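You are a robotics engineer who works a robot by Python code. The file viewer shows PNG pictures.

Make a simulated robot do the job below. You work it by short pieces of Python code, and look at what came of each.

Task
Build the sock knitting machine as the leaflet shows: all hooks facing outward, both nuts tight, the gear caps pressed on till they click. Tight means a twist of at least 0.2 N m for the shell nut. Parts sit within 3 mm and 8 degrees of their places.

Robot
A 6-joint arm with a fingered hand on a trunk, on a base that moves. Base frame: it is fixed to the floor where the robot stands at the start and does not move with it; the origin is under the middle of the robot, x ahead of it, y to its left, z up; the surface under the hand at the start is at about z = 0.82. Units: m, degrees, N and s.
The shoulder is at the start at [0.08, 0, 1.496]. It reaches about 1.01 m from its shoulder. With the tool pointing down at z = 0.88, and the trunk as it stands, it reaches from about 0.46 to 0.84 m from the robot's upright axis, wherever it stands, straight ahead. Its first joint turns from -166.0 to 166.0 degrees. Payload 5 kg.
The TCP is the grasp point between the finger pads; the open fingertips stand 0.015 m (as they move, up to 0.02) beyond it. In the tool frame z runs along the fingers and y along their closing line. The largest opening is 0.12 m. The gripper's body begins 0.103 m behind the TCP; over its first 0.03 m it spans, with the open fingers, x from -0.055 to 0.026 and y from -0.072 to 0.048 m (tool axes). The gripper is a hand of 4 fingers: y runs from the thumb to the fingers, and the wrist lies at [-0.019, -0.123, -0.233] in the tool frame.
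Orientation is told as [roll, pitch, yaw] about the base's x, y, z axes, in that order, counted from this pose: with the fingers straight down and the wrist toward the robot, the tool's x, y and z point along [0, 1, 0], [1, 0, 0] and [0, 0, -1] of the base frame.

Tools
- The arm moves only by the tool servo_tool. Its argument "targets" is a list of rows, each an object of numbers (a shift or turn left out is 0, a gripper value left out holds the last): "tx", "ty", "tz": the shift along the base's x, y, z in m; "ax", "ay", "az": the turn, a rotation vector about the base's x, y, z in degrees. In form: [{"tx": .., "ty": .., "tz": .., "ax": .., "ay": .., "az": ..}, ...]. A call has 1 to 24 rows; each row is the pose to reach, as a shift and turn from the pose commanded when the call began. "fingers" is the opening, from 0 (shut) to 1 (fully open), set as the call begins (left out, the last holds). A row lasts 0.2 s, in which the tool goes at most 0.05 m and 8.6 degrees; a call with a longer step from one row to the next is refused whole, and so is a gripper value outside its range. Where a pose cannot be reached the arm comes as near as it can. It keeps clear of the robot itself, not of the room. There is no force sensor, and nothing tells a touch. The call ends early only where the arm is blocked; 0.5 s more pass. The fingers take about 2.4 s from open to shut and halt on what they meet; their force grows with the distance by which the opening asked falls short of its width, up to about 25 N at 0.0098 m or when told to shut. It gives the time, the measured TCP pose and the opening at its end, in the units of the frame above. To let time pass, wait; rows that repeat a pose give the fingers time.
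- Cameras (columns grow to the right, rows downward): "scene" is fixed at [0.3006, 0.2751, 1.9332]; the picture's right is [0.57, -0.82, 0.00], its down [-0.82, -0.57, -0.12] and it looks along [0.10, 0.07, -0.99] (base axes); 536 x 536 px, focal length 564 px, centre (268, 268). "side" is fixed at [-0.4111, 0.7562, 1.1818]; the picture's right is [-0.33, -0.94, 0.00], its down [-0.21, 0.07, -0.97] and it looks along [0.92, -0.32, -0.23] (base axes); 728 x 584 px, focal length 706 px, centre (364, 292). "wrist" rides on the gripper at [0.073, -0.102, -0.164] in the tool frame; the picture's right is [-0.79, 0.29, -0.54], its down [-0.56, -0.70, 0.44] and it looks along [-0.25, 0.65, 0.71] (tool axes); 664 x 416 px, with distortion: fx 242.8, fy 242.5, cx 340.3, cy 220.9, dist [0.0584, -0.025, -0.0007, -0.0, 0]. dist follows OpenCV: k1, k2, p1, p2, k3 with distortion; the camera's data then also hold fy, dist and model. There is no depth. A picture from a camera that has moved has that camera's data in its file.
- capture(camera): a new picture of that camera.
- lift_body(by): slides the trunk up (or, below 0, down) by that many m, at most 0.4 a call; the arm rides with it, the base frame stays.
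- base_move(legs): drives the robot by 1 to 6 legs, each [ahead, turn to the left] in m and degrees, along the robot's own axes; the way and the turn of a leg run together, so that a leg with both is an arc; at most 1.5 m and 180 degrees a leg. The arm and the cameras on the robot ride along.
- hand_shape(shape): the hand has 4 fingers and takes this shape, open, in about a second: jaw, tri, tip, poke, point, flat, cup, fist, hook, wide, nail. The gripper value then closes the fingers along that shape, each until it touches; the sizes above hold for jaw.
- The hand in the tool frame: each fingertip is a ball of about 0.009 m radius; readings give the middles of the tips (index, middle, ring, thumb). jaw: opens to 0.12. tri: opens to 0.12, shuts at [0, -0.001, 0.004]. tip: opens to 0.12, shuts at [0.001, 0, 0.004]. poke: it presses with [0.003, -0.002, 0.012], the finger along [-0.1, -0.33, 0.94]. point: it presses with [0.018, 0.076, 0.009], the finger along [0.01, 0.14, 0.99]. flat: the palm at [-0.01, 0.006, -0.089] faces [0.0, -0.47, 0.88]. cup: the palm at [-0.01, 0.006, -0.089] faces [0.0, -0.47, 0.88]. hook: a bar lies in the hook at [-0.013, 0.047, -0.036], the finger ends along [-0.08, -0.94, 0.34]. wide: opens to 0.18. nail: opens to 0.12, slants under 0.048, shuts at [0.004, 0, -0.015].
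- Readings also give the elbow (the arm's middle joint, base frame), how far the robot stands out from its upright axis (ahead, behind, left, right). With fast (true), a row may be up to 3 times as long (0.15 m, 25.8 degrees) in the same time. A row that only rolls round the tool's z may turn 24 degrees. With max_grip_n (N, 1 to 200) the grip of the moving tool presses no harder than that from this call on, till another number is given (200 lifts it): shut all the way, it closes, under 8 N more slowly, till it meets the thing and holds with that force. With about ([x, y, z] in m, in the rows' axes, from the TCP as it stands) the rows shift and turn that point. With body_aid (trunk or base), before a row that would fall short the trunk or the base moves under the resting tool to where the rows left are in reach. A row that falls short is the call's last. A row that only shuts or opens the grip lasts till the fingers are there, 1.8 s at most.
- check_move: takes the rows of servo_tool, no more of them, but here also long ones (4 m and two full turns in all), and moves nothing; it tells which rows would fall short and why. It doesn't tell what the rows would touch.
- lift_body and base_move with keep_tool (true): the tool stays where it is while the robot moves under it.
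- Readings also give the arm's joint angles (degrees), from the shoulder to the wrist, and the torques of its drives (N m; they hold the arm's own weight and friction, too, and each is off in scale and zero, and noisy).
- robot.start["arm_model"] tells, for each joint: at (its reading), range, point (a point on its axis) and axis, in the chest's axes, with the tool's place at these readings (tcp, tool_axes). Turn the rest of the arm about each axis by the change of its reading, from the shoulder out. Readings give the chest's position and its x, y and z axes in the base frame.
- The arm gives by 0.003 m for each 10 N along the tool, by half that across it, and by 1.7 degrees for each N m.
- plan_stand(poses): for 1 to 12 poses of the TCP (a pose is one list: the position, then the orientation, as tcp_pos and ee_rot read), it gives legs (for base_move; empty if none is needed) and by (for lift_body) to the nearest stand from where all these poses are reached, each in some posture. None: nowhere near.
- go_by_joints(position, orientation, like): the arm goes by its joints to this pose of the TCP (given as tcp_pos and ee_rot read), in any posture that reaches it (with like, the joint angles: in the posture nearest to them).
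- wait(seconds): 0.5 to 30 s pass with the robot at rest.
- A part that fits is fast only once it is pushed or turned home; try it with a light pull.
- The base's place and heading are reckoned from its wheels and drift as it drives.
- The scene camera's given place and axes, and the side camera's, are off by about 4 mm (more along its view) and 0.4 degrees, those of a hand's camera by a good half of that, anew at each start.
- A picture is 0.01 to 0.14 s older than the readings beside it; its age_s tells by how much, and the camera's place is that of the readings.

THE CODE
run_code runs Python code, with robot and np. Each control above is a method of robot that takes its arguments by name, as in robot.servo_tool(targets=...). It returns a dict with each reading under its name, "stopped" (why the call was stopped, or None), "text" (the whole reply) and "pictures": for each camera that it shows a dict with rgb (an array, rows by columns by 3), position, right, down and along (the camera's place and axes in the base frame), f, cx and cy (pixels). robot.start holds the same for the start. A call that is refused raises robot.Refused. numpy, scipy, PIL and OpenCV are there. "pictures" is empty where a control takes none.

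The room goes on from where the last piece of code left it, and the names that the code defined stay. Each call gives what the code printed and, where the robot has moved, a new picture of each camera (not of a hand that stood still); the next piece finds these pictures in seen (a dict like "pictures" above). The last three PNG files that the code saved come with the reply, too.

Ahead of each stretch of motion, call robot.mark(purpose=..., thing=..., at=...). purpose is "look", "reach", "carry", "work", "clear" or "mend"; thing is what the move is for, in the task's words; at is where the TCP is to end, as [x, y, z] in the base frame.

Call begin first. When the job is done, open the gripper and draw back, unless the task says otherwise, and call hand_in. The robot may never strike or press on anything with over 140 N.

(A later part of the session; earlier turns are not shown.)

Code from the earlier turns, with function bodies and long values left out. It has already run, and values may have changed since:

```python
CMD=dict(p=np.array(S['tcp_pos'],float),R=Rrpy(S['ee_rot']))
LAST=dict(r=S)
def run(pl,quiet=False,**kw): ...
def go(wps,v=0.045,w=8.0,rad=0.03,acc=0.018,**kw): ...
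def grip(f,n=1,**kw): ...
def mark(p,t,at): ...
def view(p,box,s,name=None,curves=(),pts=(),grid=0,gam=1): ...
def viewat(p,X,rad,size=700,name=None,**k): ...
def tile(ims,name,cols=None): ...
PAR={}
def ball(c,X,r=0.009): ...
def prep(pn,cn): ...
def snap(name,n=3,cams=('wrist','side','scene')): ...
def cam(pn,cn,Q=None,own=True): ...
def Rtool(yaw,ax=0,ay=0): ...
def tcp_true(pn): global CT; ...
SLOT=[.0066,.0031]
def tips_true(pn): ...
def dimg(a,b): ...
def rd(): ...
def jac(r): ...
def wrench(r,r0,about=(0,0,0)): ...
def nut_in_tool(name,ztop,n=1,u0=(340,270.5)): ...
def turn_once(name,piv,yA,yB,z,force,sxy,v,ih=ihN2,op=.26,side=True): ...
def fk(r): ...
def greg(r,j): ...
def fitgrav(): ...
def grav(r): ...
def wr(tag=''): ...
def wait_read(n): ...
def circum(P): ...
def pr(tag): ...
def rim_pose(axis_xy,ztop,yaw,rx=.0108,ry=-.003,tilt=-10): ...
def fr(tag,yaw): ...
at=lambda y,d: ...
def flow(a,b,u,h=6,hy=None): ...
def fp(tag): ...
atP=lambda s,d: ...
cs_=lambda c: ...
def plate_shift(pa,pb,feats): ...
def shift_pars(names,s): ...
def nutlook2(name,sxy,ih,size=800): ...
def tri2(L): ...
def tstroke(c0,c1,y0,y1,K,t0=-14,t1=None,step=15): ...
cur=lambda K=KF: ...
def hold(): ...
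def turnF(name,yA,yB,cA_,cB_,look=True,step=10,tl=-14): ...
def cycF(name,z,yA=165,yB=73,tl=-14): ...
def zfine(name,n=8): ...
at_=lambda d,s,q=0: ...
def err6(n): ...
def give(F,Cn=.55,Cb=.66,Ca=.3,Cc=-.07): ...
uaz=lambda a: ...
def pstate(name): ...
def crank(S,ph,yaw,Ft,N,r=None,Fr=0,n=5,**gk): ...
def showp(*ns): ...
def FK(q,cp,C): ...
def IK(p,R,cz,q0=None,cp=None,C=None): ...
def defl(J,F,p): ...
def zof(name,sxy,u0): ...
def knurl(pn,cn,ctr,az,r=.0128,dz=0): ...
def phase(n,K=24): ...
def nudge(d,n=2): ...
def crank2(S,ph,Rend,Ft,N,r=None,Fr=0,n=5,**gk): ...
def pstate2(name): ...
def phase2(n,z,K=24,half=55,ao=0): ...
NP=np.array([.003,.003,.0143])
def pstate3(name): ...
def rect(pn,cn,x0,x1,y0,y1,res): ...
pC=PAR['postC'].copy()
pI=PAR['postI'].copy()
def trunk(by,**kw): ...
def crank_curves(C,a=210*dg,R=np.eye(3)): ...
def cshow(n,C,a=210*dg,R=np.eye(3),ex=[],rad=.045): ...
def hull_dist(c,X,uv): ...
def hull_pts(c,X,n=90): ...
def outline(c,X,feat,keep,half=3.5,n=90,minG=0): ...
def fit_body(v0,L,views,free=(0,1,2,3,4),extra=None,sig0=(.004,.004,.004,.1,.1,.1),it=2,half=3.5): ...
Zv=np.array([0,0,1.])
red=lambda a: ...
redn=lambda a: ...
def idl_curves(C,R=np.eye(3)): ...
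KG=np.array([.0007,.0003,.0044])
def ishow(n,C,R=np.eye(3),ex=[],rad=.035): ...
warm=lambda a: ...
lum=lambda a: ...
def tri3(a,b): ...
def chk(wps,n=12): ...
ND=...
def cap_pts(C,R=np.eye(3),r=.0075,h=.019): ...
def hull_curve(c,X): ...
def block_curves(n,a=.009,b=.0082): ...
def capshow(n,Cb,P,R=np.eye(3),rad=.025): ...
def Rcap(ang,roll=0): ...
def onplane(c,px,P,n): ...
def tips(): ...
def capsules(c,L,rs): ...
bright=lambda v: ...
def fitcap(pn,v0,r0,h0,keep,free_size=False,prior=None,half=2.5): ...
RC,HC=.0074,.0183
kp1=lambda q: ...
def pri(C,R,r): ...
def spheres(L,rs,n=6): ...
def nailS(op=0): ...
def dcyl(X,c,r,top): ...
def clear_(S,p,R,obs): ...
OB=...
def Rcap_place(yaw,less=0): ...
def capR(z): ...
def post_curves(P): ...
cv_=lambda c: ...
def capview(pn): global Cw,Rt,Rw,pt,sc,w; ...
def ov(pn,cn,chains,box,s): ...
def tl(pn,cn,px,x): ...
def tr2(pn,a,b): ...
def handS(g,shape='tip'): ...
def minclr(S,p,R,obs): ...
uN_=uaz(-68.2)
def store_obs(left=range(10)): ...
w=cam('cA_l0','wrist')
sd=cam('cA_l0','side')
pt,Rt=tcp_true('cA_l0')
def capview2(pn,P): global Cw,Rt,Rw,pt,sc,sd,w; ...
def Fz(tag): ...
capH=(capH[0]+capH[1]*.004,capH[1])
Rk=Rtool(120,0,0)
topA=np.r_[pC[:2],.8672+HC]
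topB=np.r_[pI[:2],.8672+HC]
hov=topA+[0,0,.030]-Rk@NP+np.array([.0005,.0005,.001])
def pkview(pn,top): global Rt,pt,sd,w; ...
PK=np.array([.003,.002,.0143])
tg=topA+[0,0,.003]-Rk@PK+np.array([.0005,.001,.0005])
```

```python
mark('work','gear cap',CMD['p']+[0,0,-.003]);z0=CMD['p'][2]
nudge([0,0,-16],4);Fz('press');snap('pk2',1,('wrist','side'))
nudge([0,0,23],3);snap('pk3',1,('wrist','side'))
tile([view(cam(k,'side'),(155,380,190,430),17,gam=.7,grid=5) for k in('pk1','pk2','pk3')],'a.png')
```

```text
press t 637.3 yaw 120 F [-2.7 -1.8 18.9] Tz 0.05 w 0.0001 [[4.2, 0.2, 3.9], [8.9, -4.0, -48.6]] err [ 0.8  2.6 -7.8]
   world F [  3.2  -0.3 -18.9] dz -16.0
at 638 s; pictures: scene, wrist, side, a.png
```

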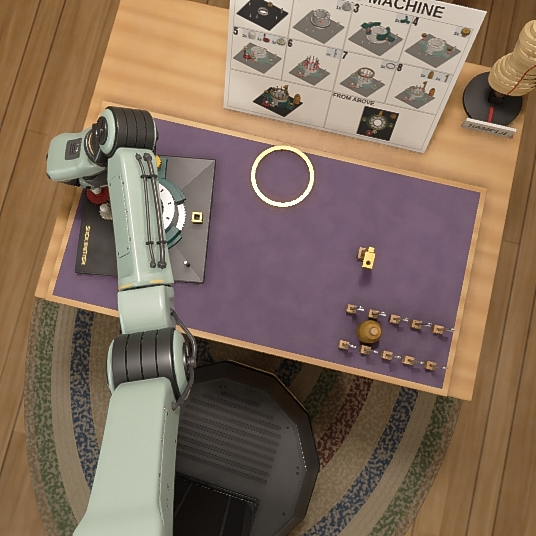

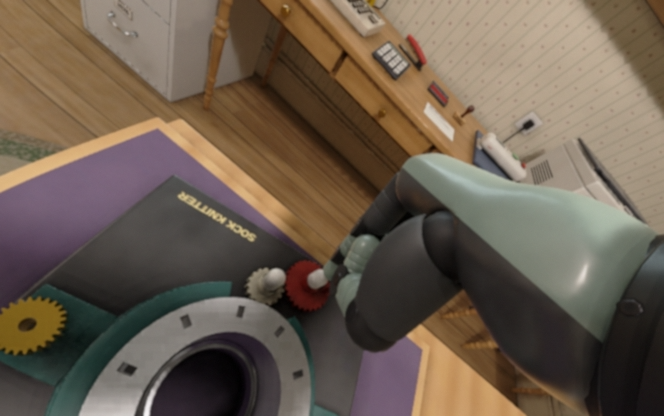

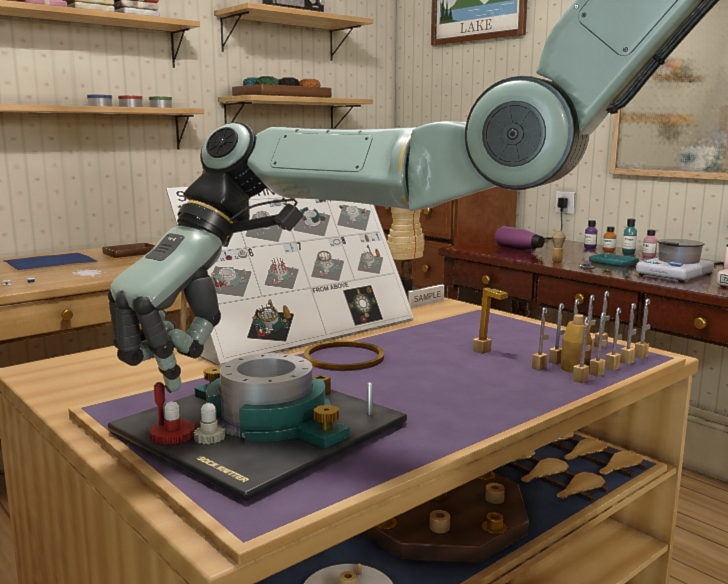

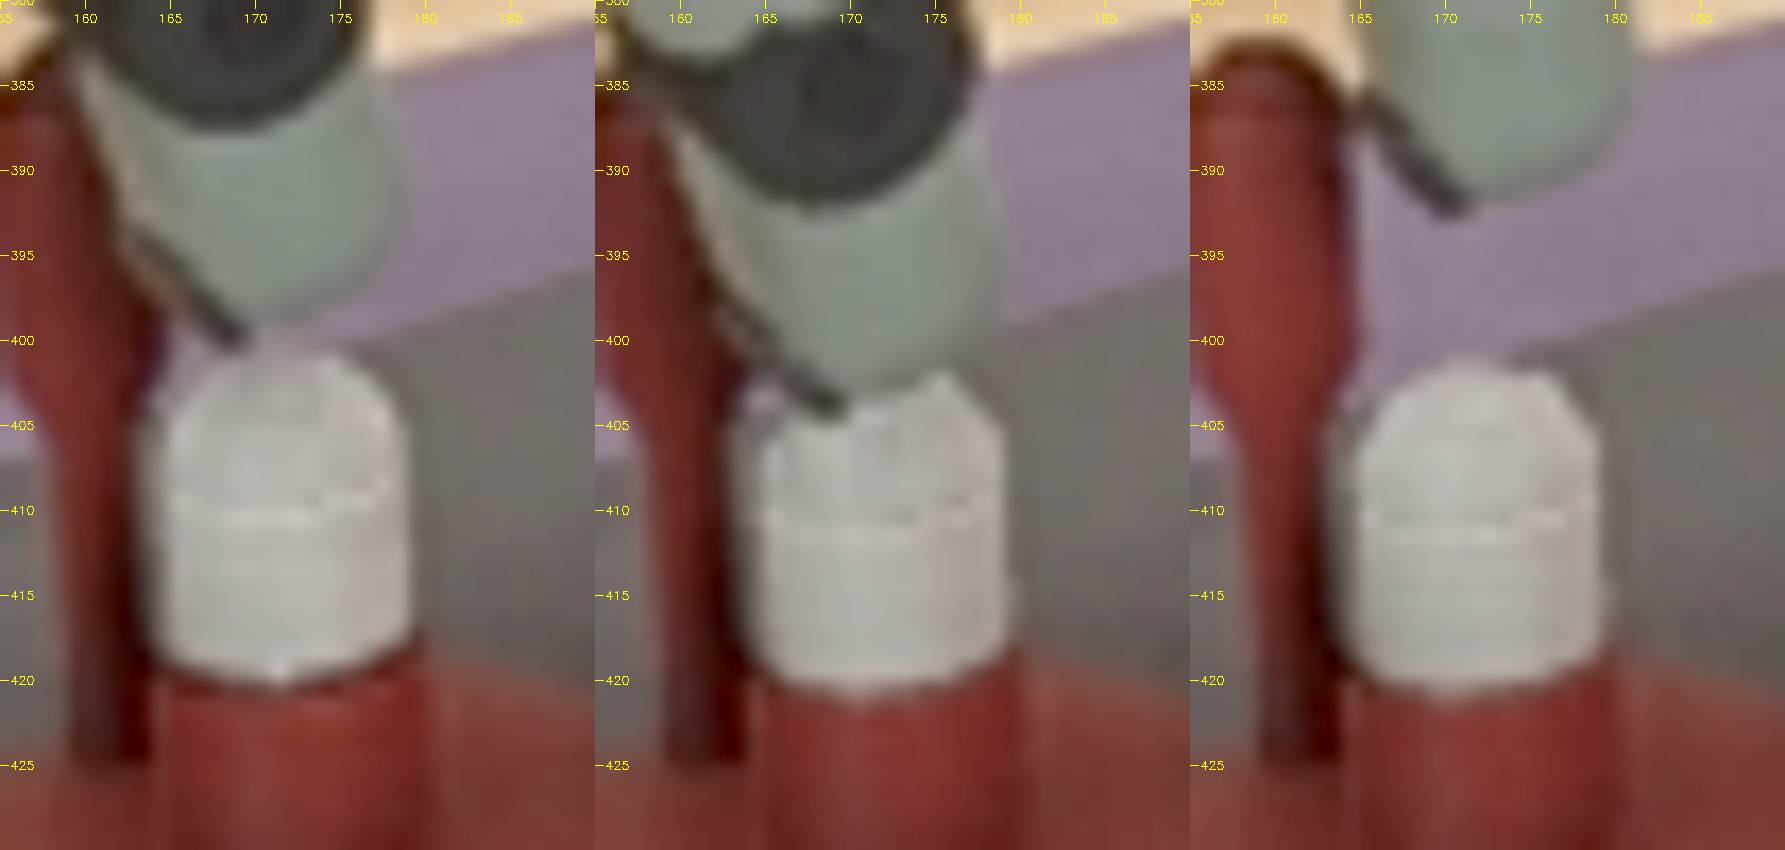

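```python
tile([view(cam(k,'side'),(160,405,185,427),19,gam=.7,grid=5) for k in('cA_o3','cA_p3','pk1','pk3')],'b.png')
tg=topB+[0,0,.003]-Rk@PK+np.array([0.0,.001,.0015]);mark('reach','gear cap',tg)
go([(tg+[0,0,.007],Rk,.02),(tg,Rk,.01)],rad=.006)
snap('pk4',3);prep('pk4','wrist');pkview('pk4',topB)
```

```text
t 639.4 tcp [0.3251, 0.6766, 0.9031] [0.0, 0.2, 119.8] err mm [ 0.9  0.6 -1.2] deg [-0.17 -0.1  -0.2 ] w 0.0001 stop None
   q [-25.0, 24.9, 0.0, 69.7, 35.8, -86.2, -77.2] tq [-0.24, 21.95, 0.83, 9.99, 1.28, 0.09, 0.14] chest [-0.0793, 0.1868, 1.501]
nail-top [-0.   0.9  2.6] ball [ 0.8 -2.2 14.2]
at 639 s; pictures: scene, wrist, side, b.png, a.png
```

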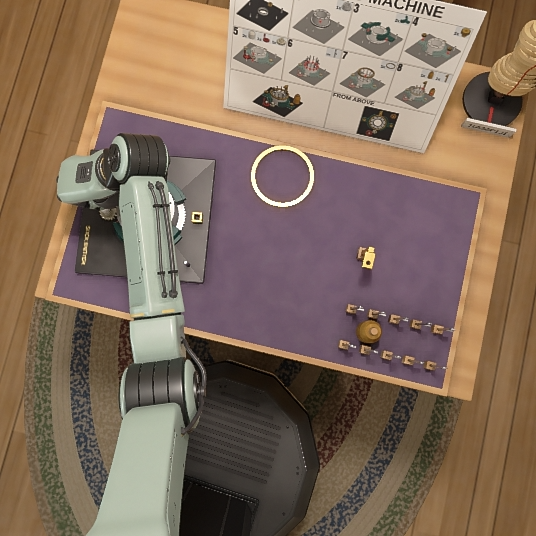

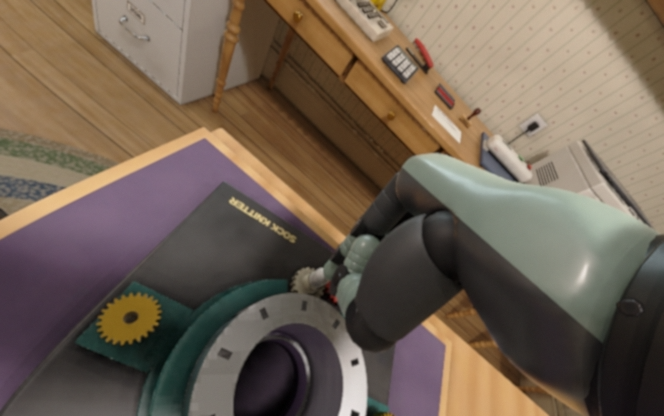

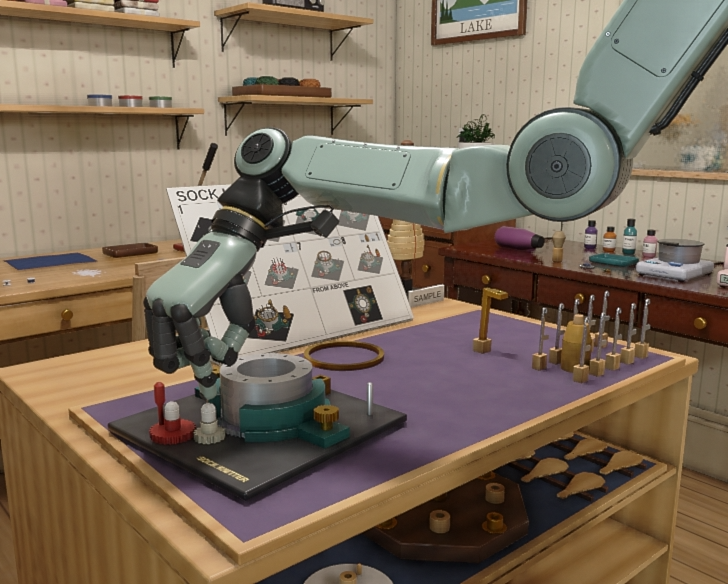

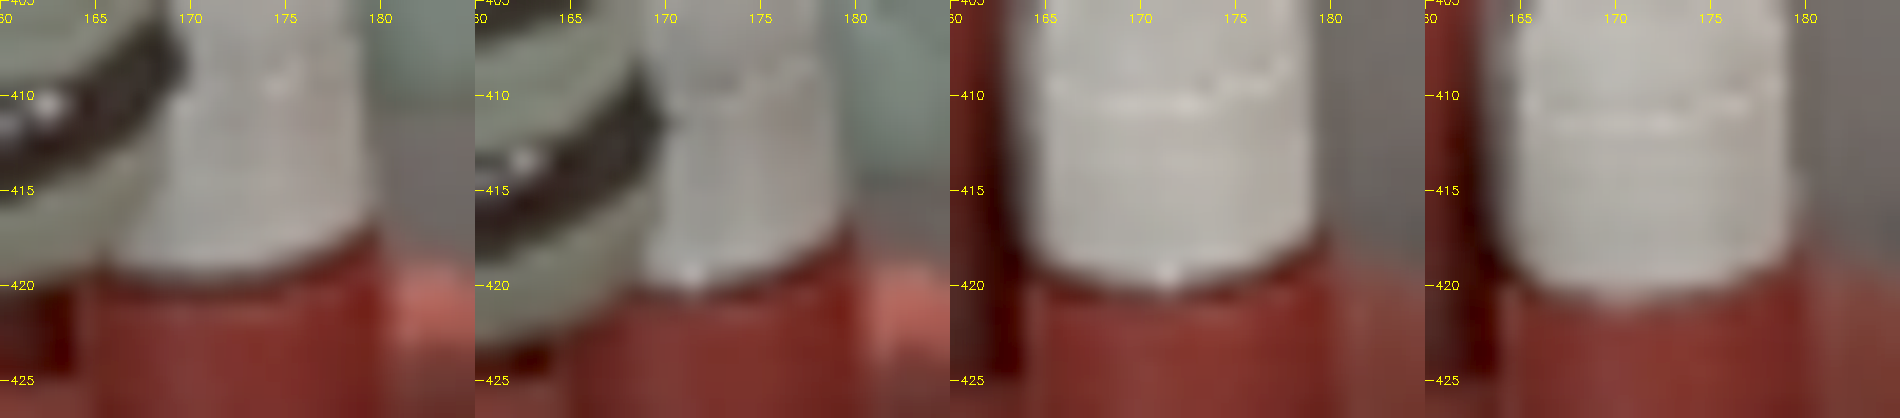

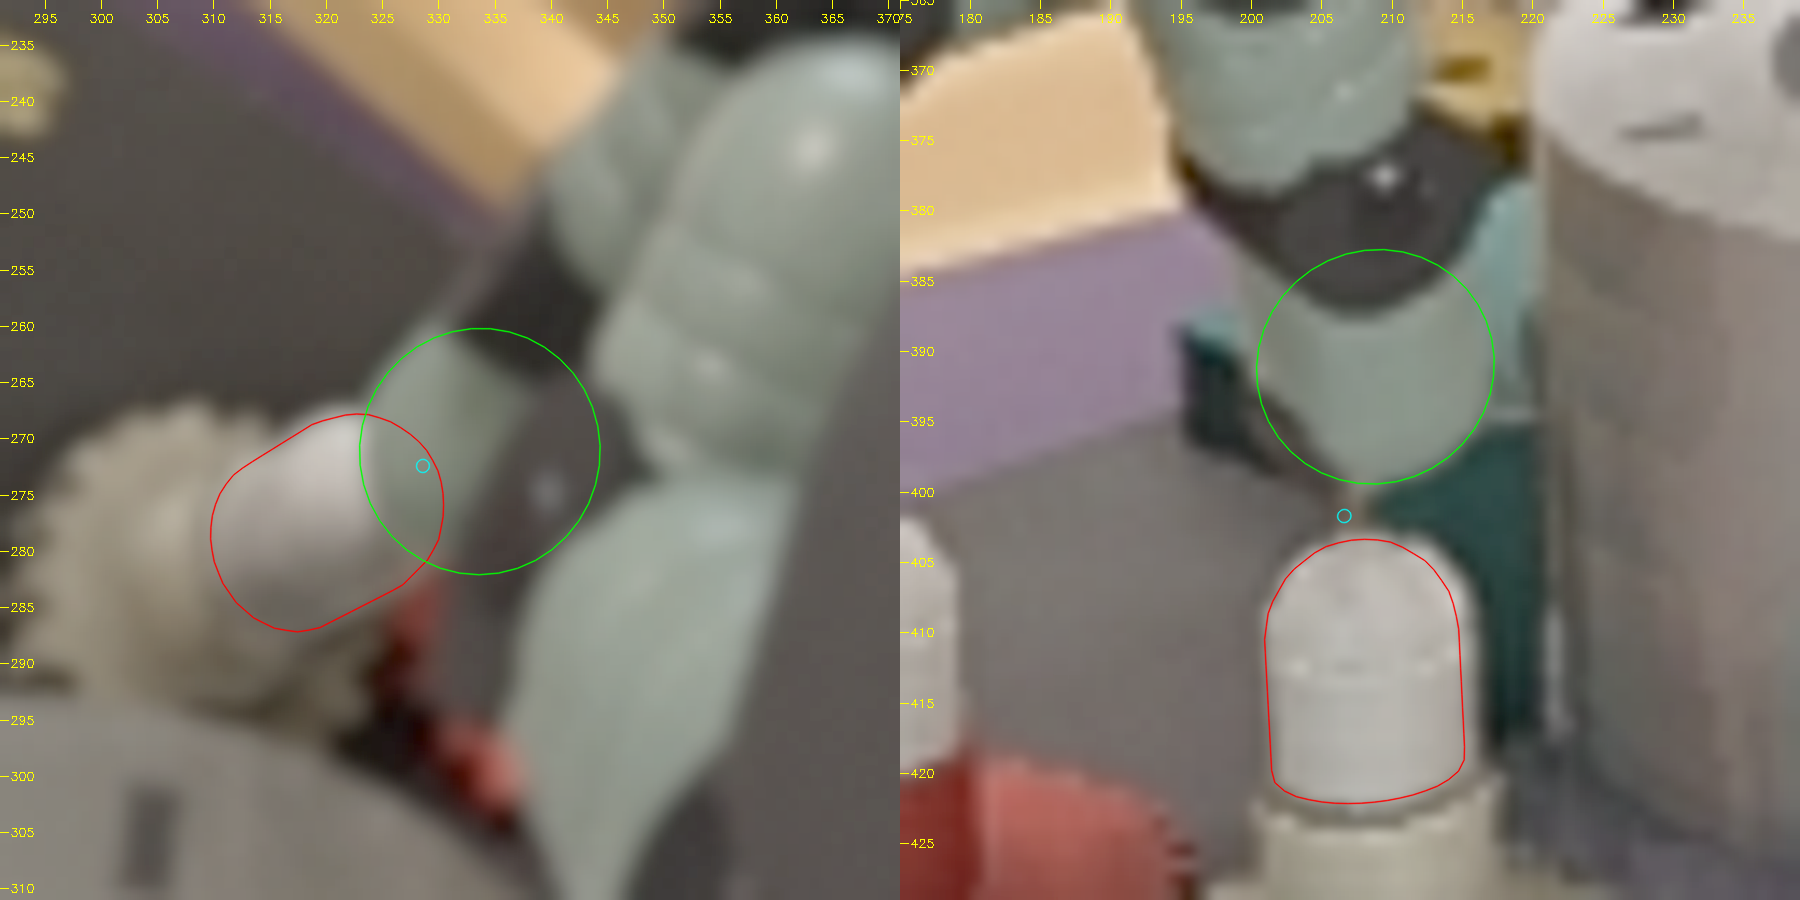

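```python
mark('work','gear cap',CMD['p']+[0,0,-.004]);z0=CMD['p'][2]
nudge([0,-.4,-19],4);Fz('press');snap('pk5',1,('wrist','side'))
nudge([0,0,26],3);snap('pk6',1,('wrist','side'))
tile([view(cam(k,'side'),(192,383,227,433),17,gam=.7,grid=5) for k in('pk4','pk5','pk6')],'a.png')
```

```text
press t 640.6 yaw 120 F [-4.2 -3.4 23.3] Tz 0.07 w 0.0001 [[3.8, -1.4, 3.4], [8.9, -4.0, -48.6]] err [ -1.1   2.7 -10.1]
   world F [  5.3  -0.9 -23.3] dz -19.0
at 642 s; pictures: scene, wrist, side, a.png
```

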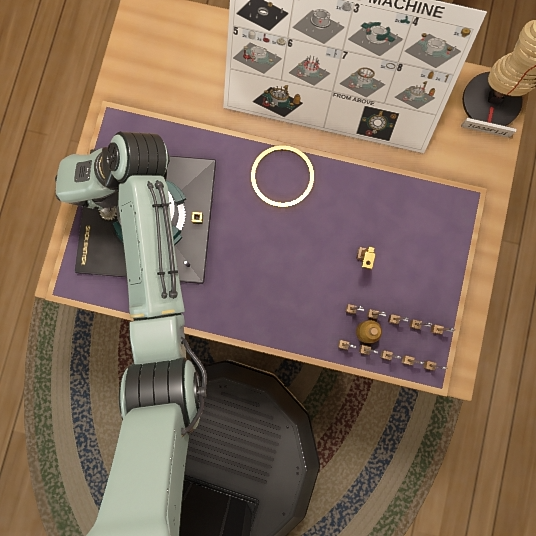

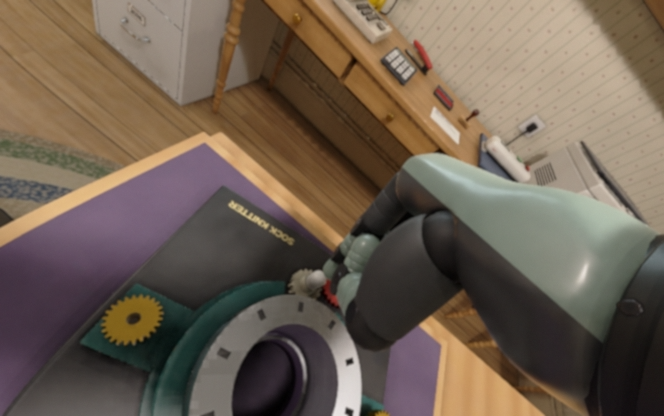

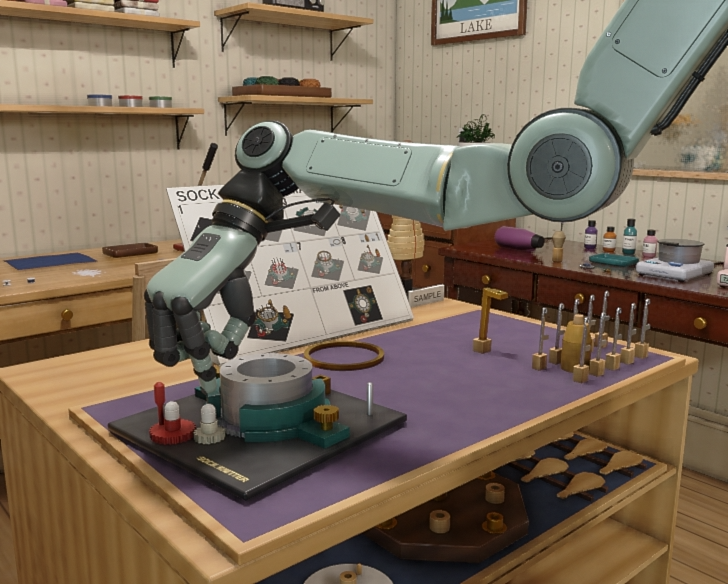

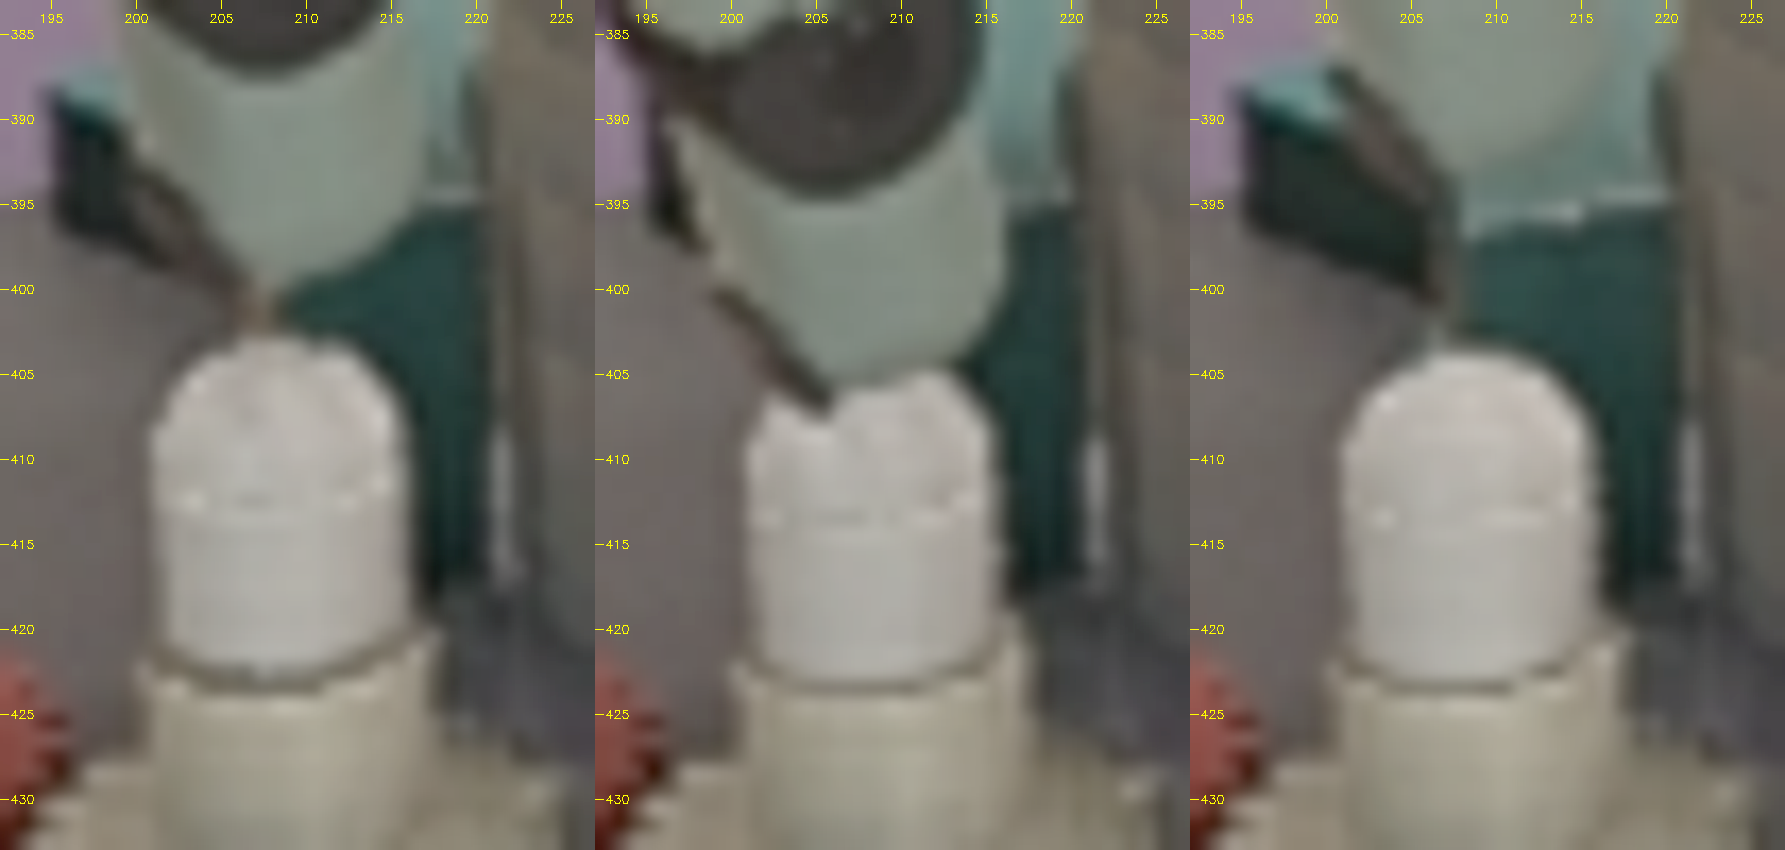

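```python
OB3={k:v for k,v in OB.items() if k not in('pC','pI','hubC')}
S=handS(42)
for tl_ in (-10,-20,-30):
    print(tl_,[(yw,)+minclr(S,np.r_[pI[:2],.8765]-Rtool(yw,0,tl_)@KG,Rtool(yw,0,tl_),{**OB3,'capA':(pC,.0075,.885)}) for yw in (10,20,30,40,50,60)],[(yw,)+minclr(S,np.r_[pC[:2],.8765]-Rtool(yw,0,tl_)@KG,Rtool(yw,0,tl_),{**OB3,'capB':(pI,.0075,.885)}) for yw in (115,125)])
Rq=Rtool(122,0,-15);gA=np.r_[pC[:2],.8755]-Rq@np.array([.0013,0,.0046])+np.array([.0003,.0003,.0015])
mark('reach','gear cap',gA)
go([(CMD['p']+[0,0,.015],None),(gA+[0,0,.055],Rq)],rad=.012,quiet=True)
LAST['r']=robot.hand_shape(shape='tip')
go([(gA+[0,0,.04],Rq,.003),(gA+[0,0,.036],Rq,.002)],fingers=.19,max_grip_n=20,quiet=True);tips()
```

```text
-10 [(10, 'shell', 6), (20, 'capA', 8), (30, 'capA', 3), (40, 'capA', -1), (50, 'capA', -3), (60, 'capA', -3)] [(115, 'handle', 6), (125, 'handle', 7)]
-20 [(10, 'shell', 6), (20, 'handle', 4), (30, 'handle', 0), (40, 'capA', -3), (50, 'capA', -4), (60, 'capA', -3)] [(115, 'shell', 6), (125, 'shell', 6)]
-30 [(10, 'handle', 4), (20, 'handle', -3), (30, 'handle', -4), (40, 'capA', -5), (50, 'capA', -6), (60, 'capA', -3)] [(115, 'cyl', 6), (125, 'cyl', 3)]
t 646.2 gap 44.4 w 0.0269 [[1.8, 19.4, 4.9], [-0.7, -24.9, 2.5]]
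at 646 s; pictures: scene, wrist, side
```

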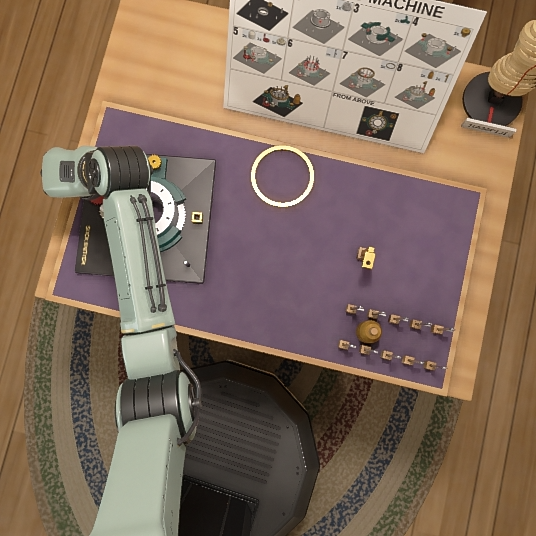

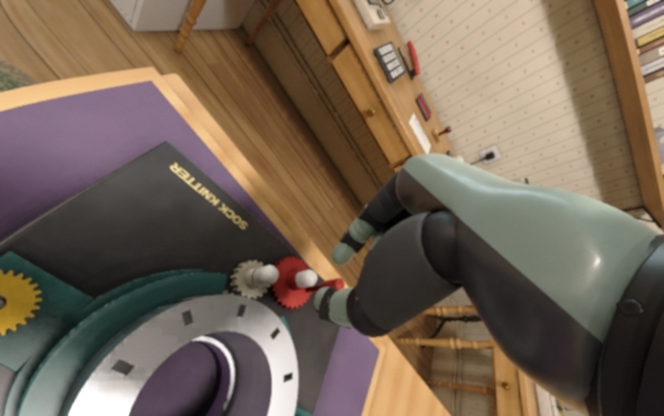

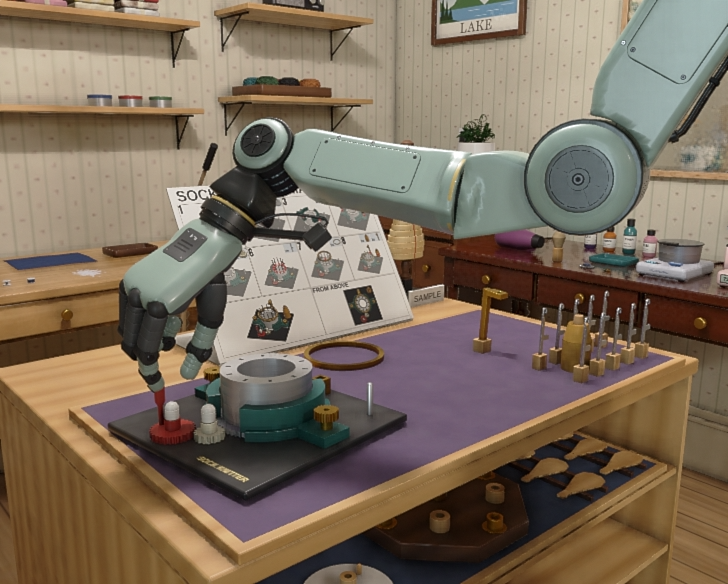

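```python
def pulltest(g,R,name,box):
    global z0
    go([(g,R,.012)],quiet=True);tips();z0=CMD['p'][2]
    grip(0,1,max_grip_n=2.5,quiet=True);grip(0,1,quiet=True);tips();Fz('grip');snap(name+'0',1,('wrist','side'))
    mark('work','gear cap',g+[0,0,.006])
    nudge([0,0,6.5],2);Fz('pull');snap(name+'1',1,('wrist','side'))
    tile([view(cam(k,'side'),box,17,gam=.7,grid=5) for k in('pk6',name+'0',name+'1')],'a.png')
    tile([view(cam(k,'wrist'),(295,245,355,305),12,gam=.7,grid=5) for k in(name+'0',name+'1')],'b.png')
pulltest(gA,Rq,'plA',(154,388,190,433))
```

```text
t 647.4 gap 41.1 w 0.0214 [[0.7, 20.5, 5.0], [-0.5, -20.6, 4.1]]
t 649.0 gap 32.1 w 0.0115 [[2.3, 15.4, 4.7], [0.4, -16.6, 2.3]]
grip t 649.0 yaw 122 F [0.  0.4 0.1] Tz -0.03 w 0.0115 [[2.3, 15.4, 4.7], [0.4, -16.6, 2.3]] err [0.  0.4 1.4]
   world F [-0.2  0.4 -0.1] dz 0.0
pull t 649.9 yaw 122 F [-0.1 -0.1  0.9] Tz 0.03 w 0.0105 [[1.7, 14.2, 5.2], [0.5, -14.4, 3.5]] err [-0.6  0.   2. ]
   world F [ 0.3  0.  -0.8] dz 6.5
at 650 s; pictures: scene, wrist, side, a.png, b.png
```

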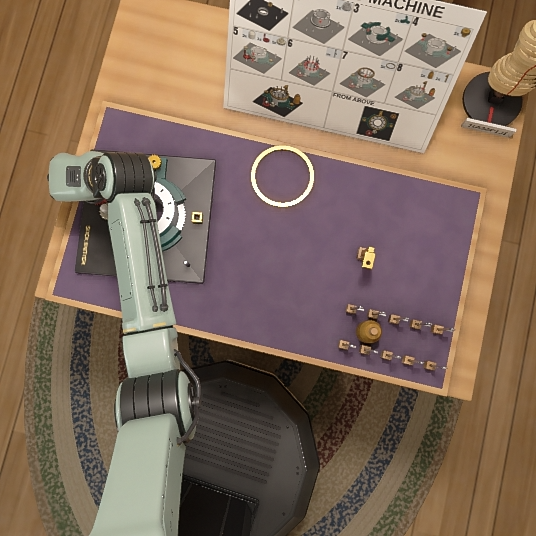

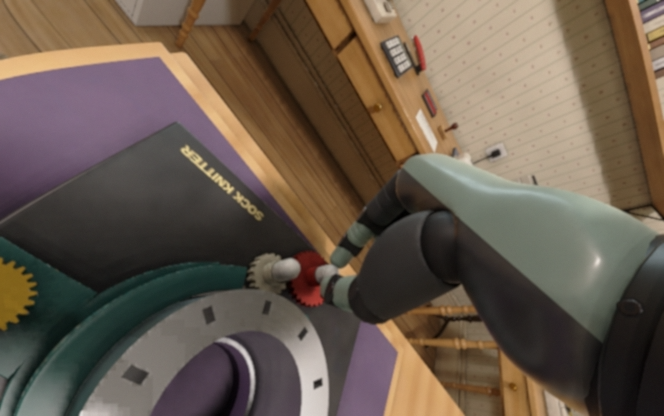

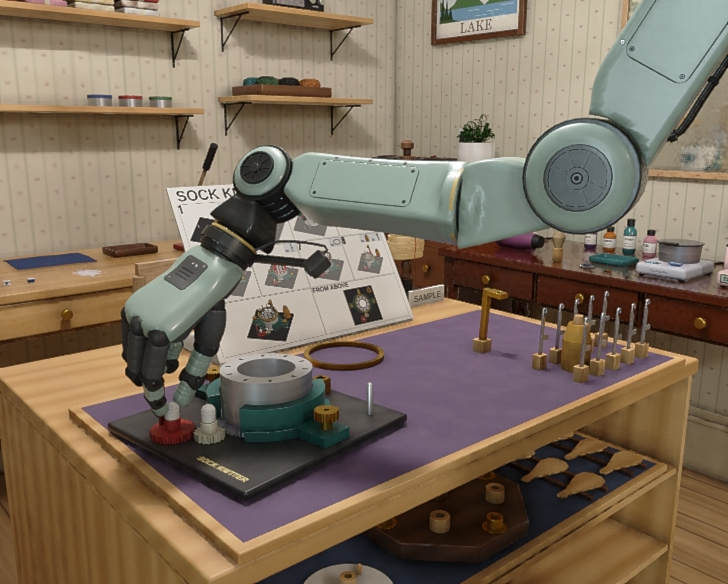

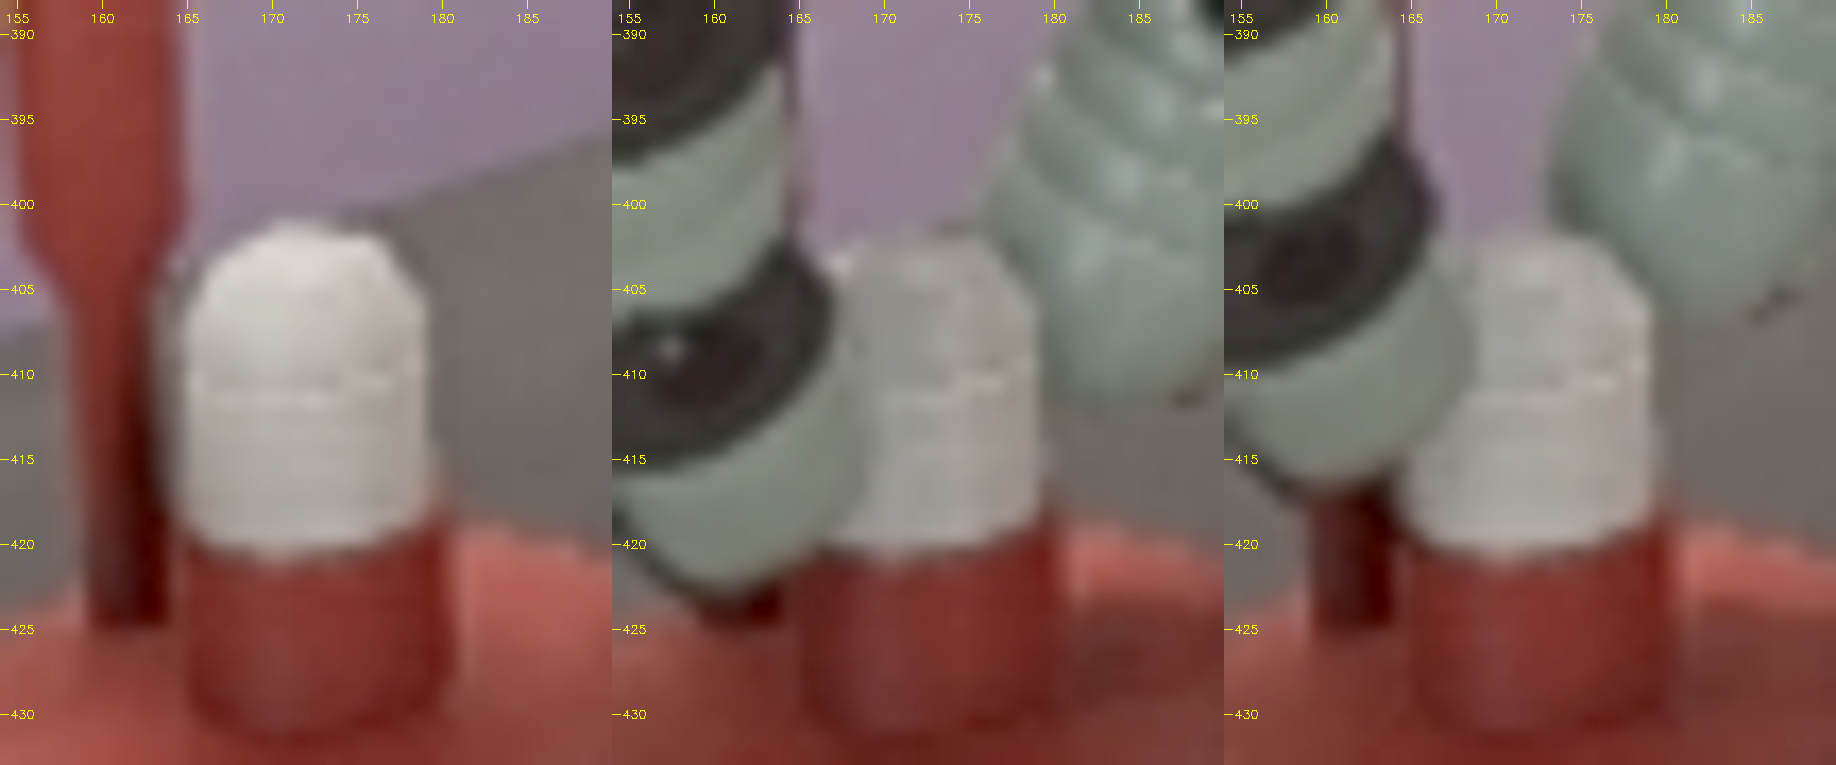

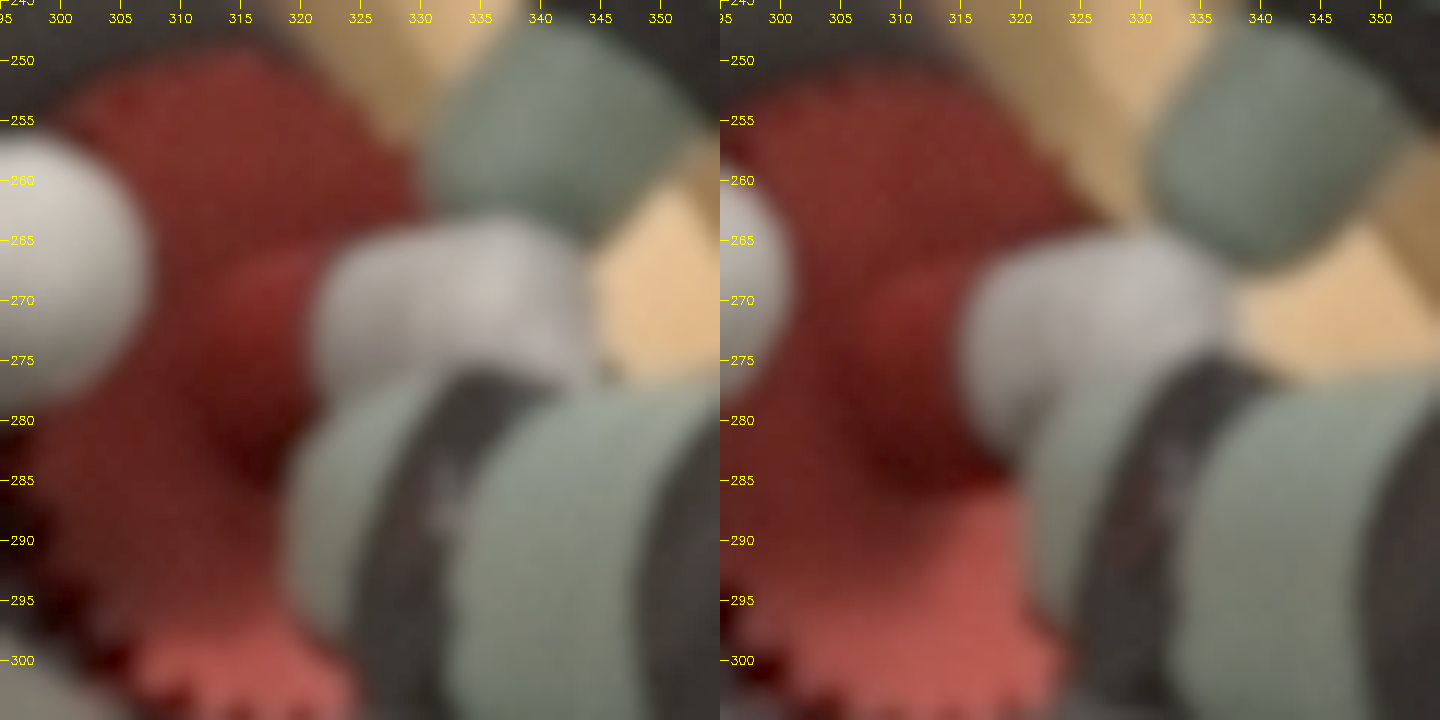

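```python
Rb=Rtool(17,0,-10);gB=np.r_[pI[:2],.8750]-Rb@np.array([.0013,0,.0046])+np.array([.0005,.0005,.0015])
mark('reach','gear cap',gB)
go([(gA+[0,0,.05],Rtool(120,0,-15),.02),(gB+[0,0,.05],Rtool(22,0,-10)),(gB+[0,0,.028],Rb,.015)],rad=.01,fingers=.19,w=12 if False else 8,quiet=True)
def pulltest(g,R,name,box,F=3):
    global z0
    go([(g,R,.012)],quiet=True);tips();z0=CMD['p'][2]
    grip(0,1,max_grip_n=F,quiet=True);tips();grip(0,3,quiet=True);tips();Fz('grip');snap(name+'0',1,('wrist','side'))
    mark('work','gear cap',g+[0,0,.006])
    nudge([0,0,6],2);Fz('pull');snap(name+'1',1,('wrist','side'))
    tile([view(cam(k,'side'),box,17,gam=.7,grid=5) for k in('pk6',name+'0',name+'1')],'a.png')
    tile([view(cam(k,'wrist'),(295,245,355,305),12,gam=.7,grid=5) for k in(name+'0',name+'1')],'b.png')
pulltest(gB,Rb,'plB',(190,390,226,435))
```

```text
t 654.8 gap 43.2 w 0.024 [[0.8, 21.6, 5.0], [0.4, -21.5, 2.7]]
t 656.1 gap 30.6 w 0.0133 [[2.0, 14.0, 5.2], [0.4, -16.5, 2.9]]
t 656.9 gap 30.8 w 0.0107 [[2.0, 14.0, 5.2], [-0.6, -16.6, 3.0]]
grip t 656.9 yaw 16 F [ 0.7 -2.  -0.5] Tz 0.02 w 0.0107 [[2.0, 14.0, 5.2], [-0.6, -16.6, 3.0]] err [-1.3  0.2  0.5]
   world F [-2.2  0.1  0.3] dz 0.0
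pull t 657.7 yaw 17 F [ 0.  -0.8 -1.2] Tz -0.00 w 0.0098 [[2.0, 14.0, 5.2], [-0.6, -16.6, 3.0]] err [-1.1  0.8  1.5]
   world F [-0.9 -0.   1.2] dz 6.0
at 658 s; pictures: scene, wrist, side, a.png, b.png
```

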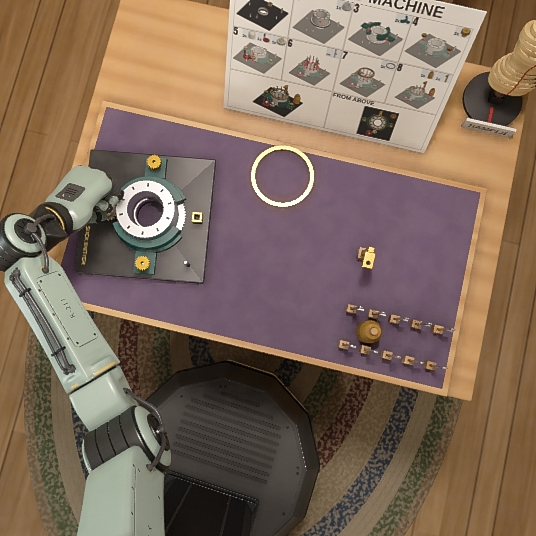

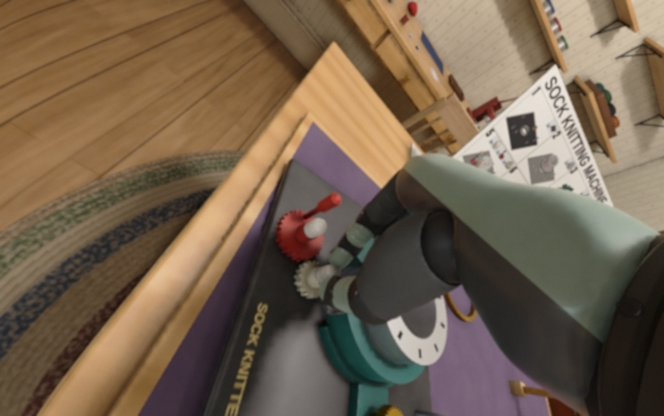

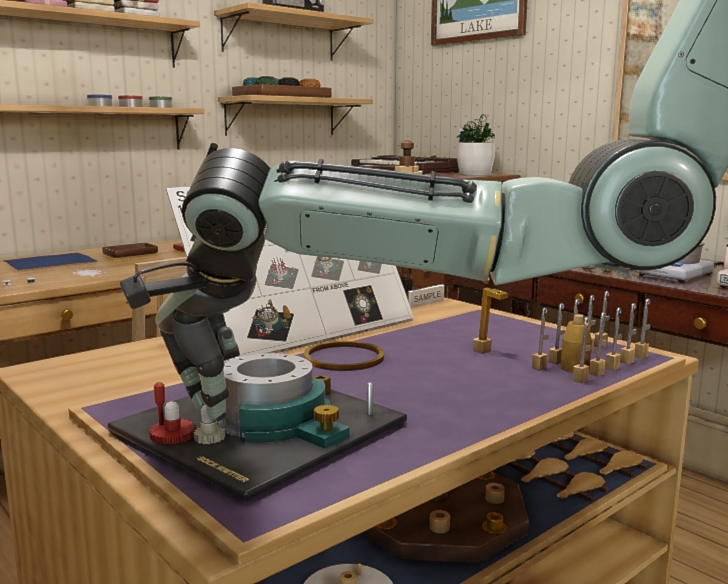

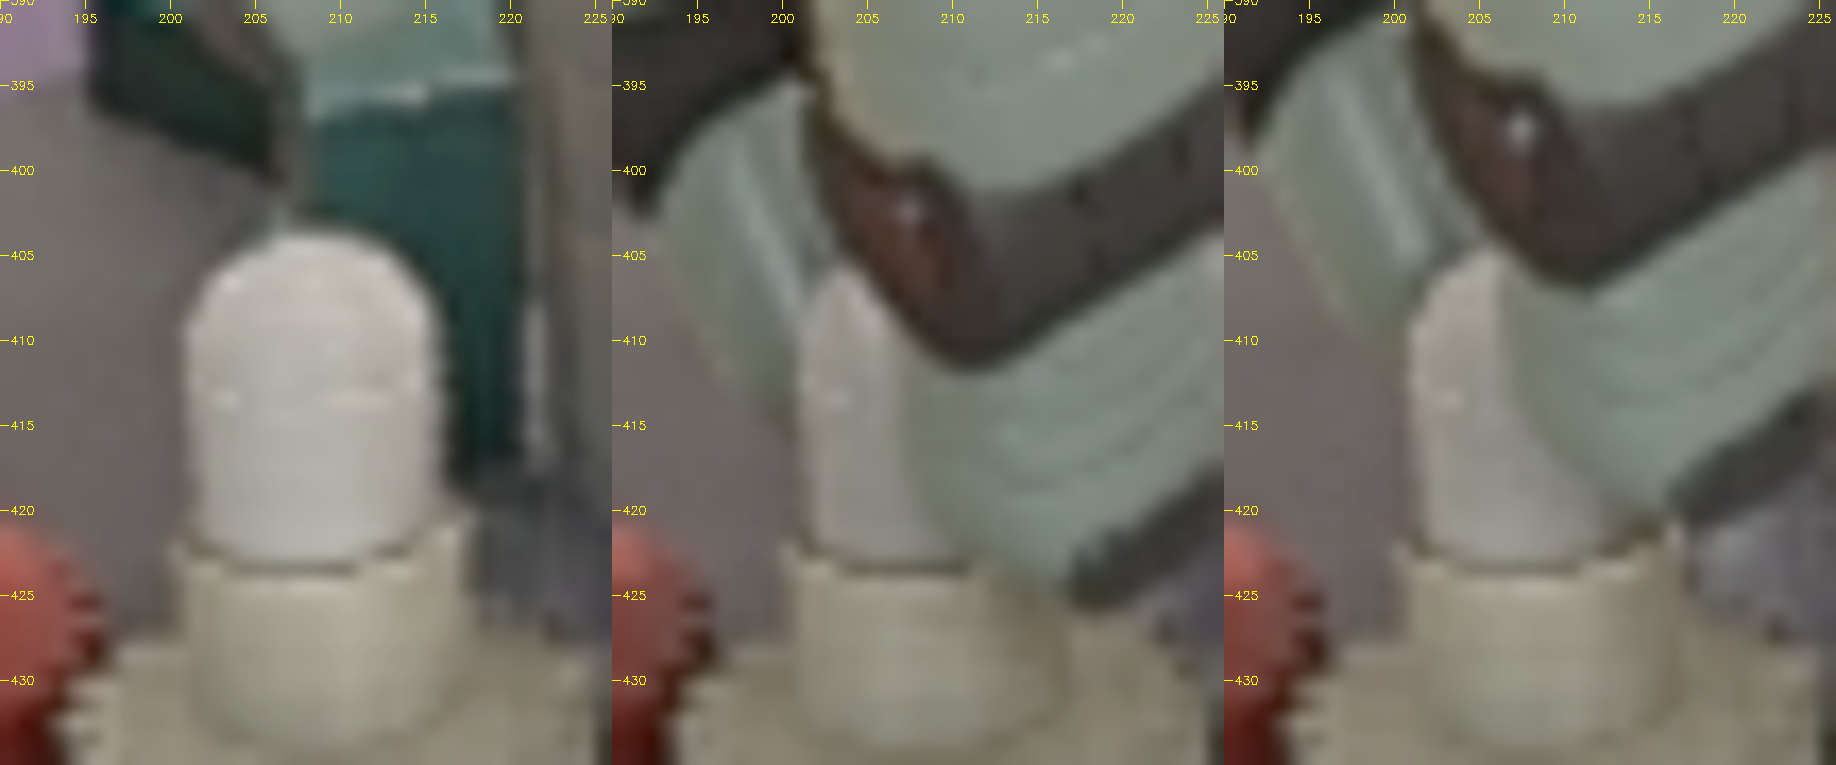

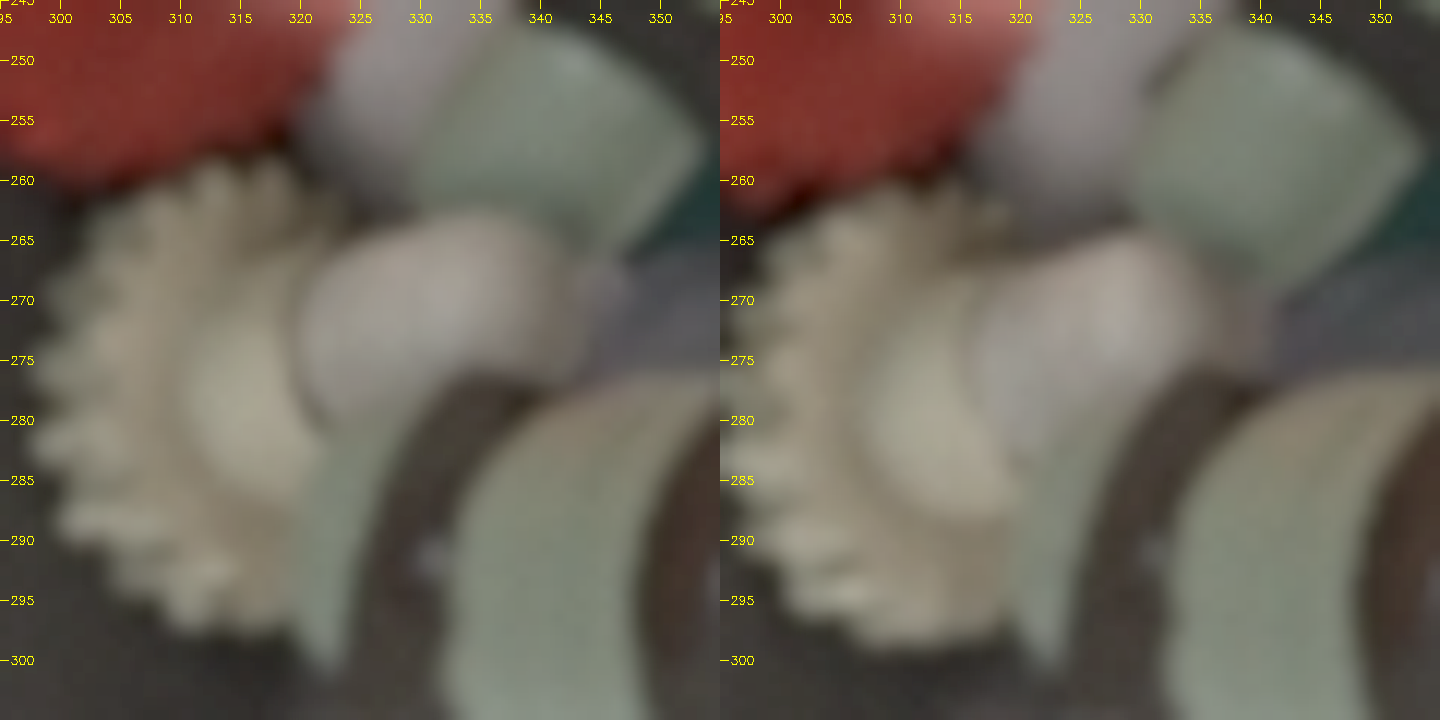

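```python
print(np.round(ND,4)); print(SLOT)
for k in ('cB_pre','cB_g0','cB_lift'): prep(k,'wrist');print(k,np.round(PAR['w_'+k],4))
vN=np.cross(Zv,uN_)
def nd_local(c,px,k,off=0):
    P=np.r_[ND[k][:2],0];X=onplane(c,px,P+vN*off,vN);return np.round([(X-P)@uN_*1e3,X[2]*1e3],1)
w=cam('cB_lift','wrist')
def nd_grid(k,off=0):
    P=np.r_[ND[k][:2],0]+vN*off;return [np.array([P+uN_*u+Zv*z for z in(.855,.93)]) for u in(0,)]+[np.array([P+uN_*u+Zv*z for u in(-.005,.015)]) for z in(.86,.87,.88,.89,.90,.91,.92)]
tile([view(w,(135,100,245,200),9,gam=.7,grid=10,curves=nd_grid(2)),view(w,(170,180,285,265),8.5,gam=.7,grid=10,curves=nd_grid(3))],'a.png')
view(w,(195,265,325,330),14,'b.png',gam=.7,grid=10,curves=nd_grid(4));
```

```text
[[ 0.4368  0.1795  0.855 ]
 [ 0.4524  0.1404  0.855 ]
 [ 0.468   0.1014  0.855 ]
 [ 0.4836  0.0623  0.855 ]
 [ 0.4992  0.0233  0.855 ]
 [ 0.3717  0.1542  0.855 ]
 [ 0.3874  0.1151  0.855 ]
 [ 0.403   0.076   0.855 ]
 [ 0.4187  0.0369  0.855 ]
 [ 0.4344 -0.0022  0.855 ]]
[0.0066, 0.0031]
cB_pre [0. 0. 0. 0. 0. 0.]
cB_g0 [0. 0. 0. 0. 0. 0.]
cB_lift [0. 0. 0. 0. 0. 0.]
at 658 s; pictures: a.png, b.png
```

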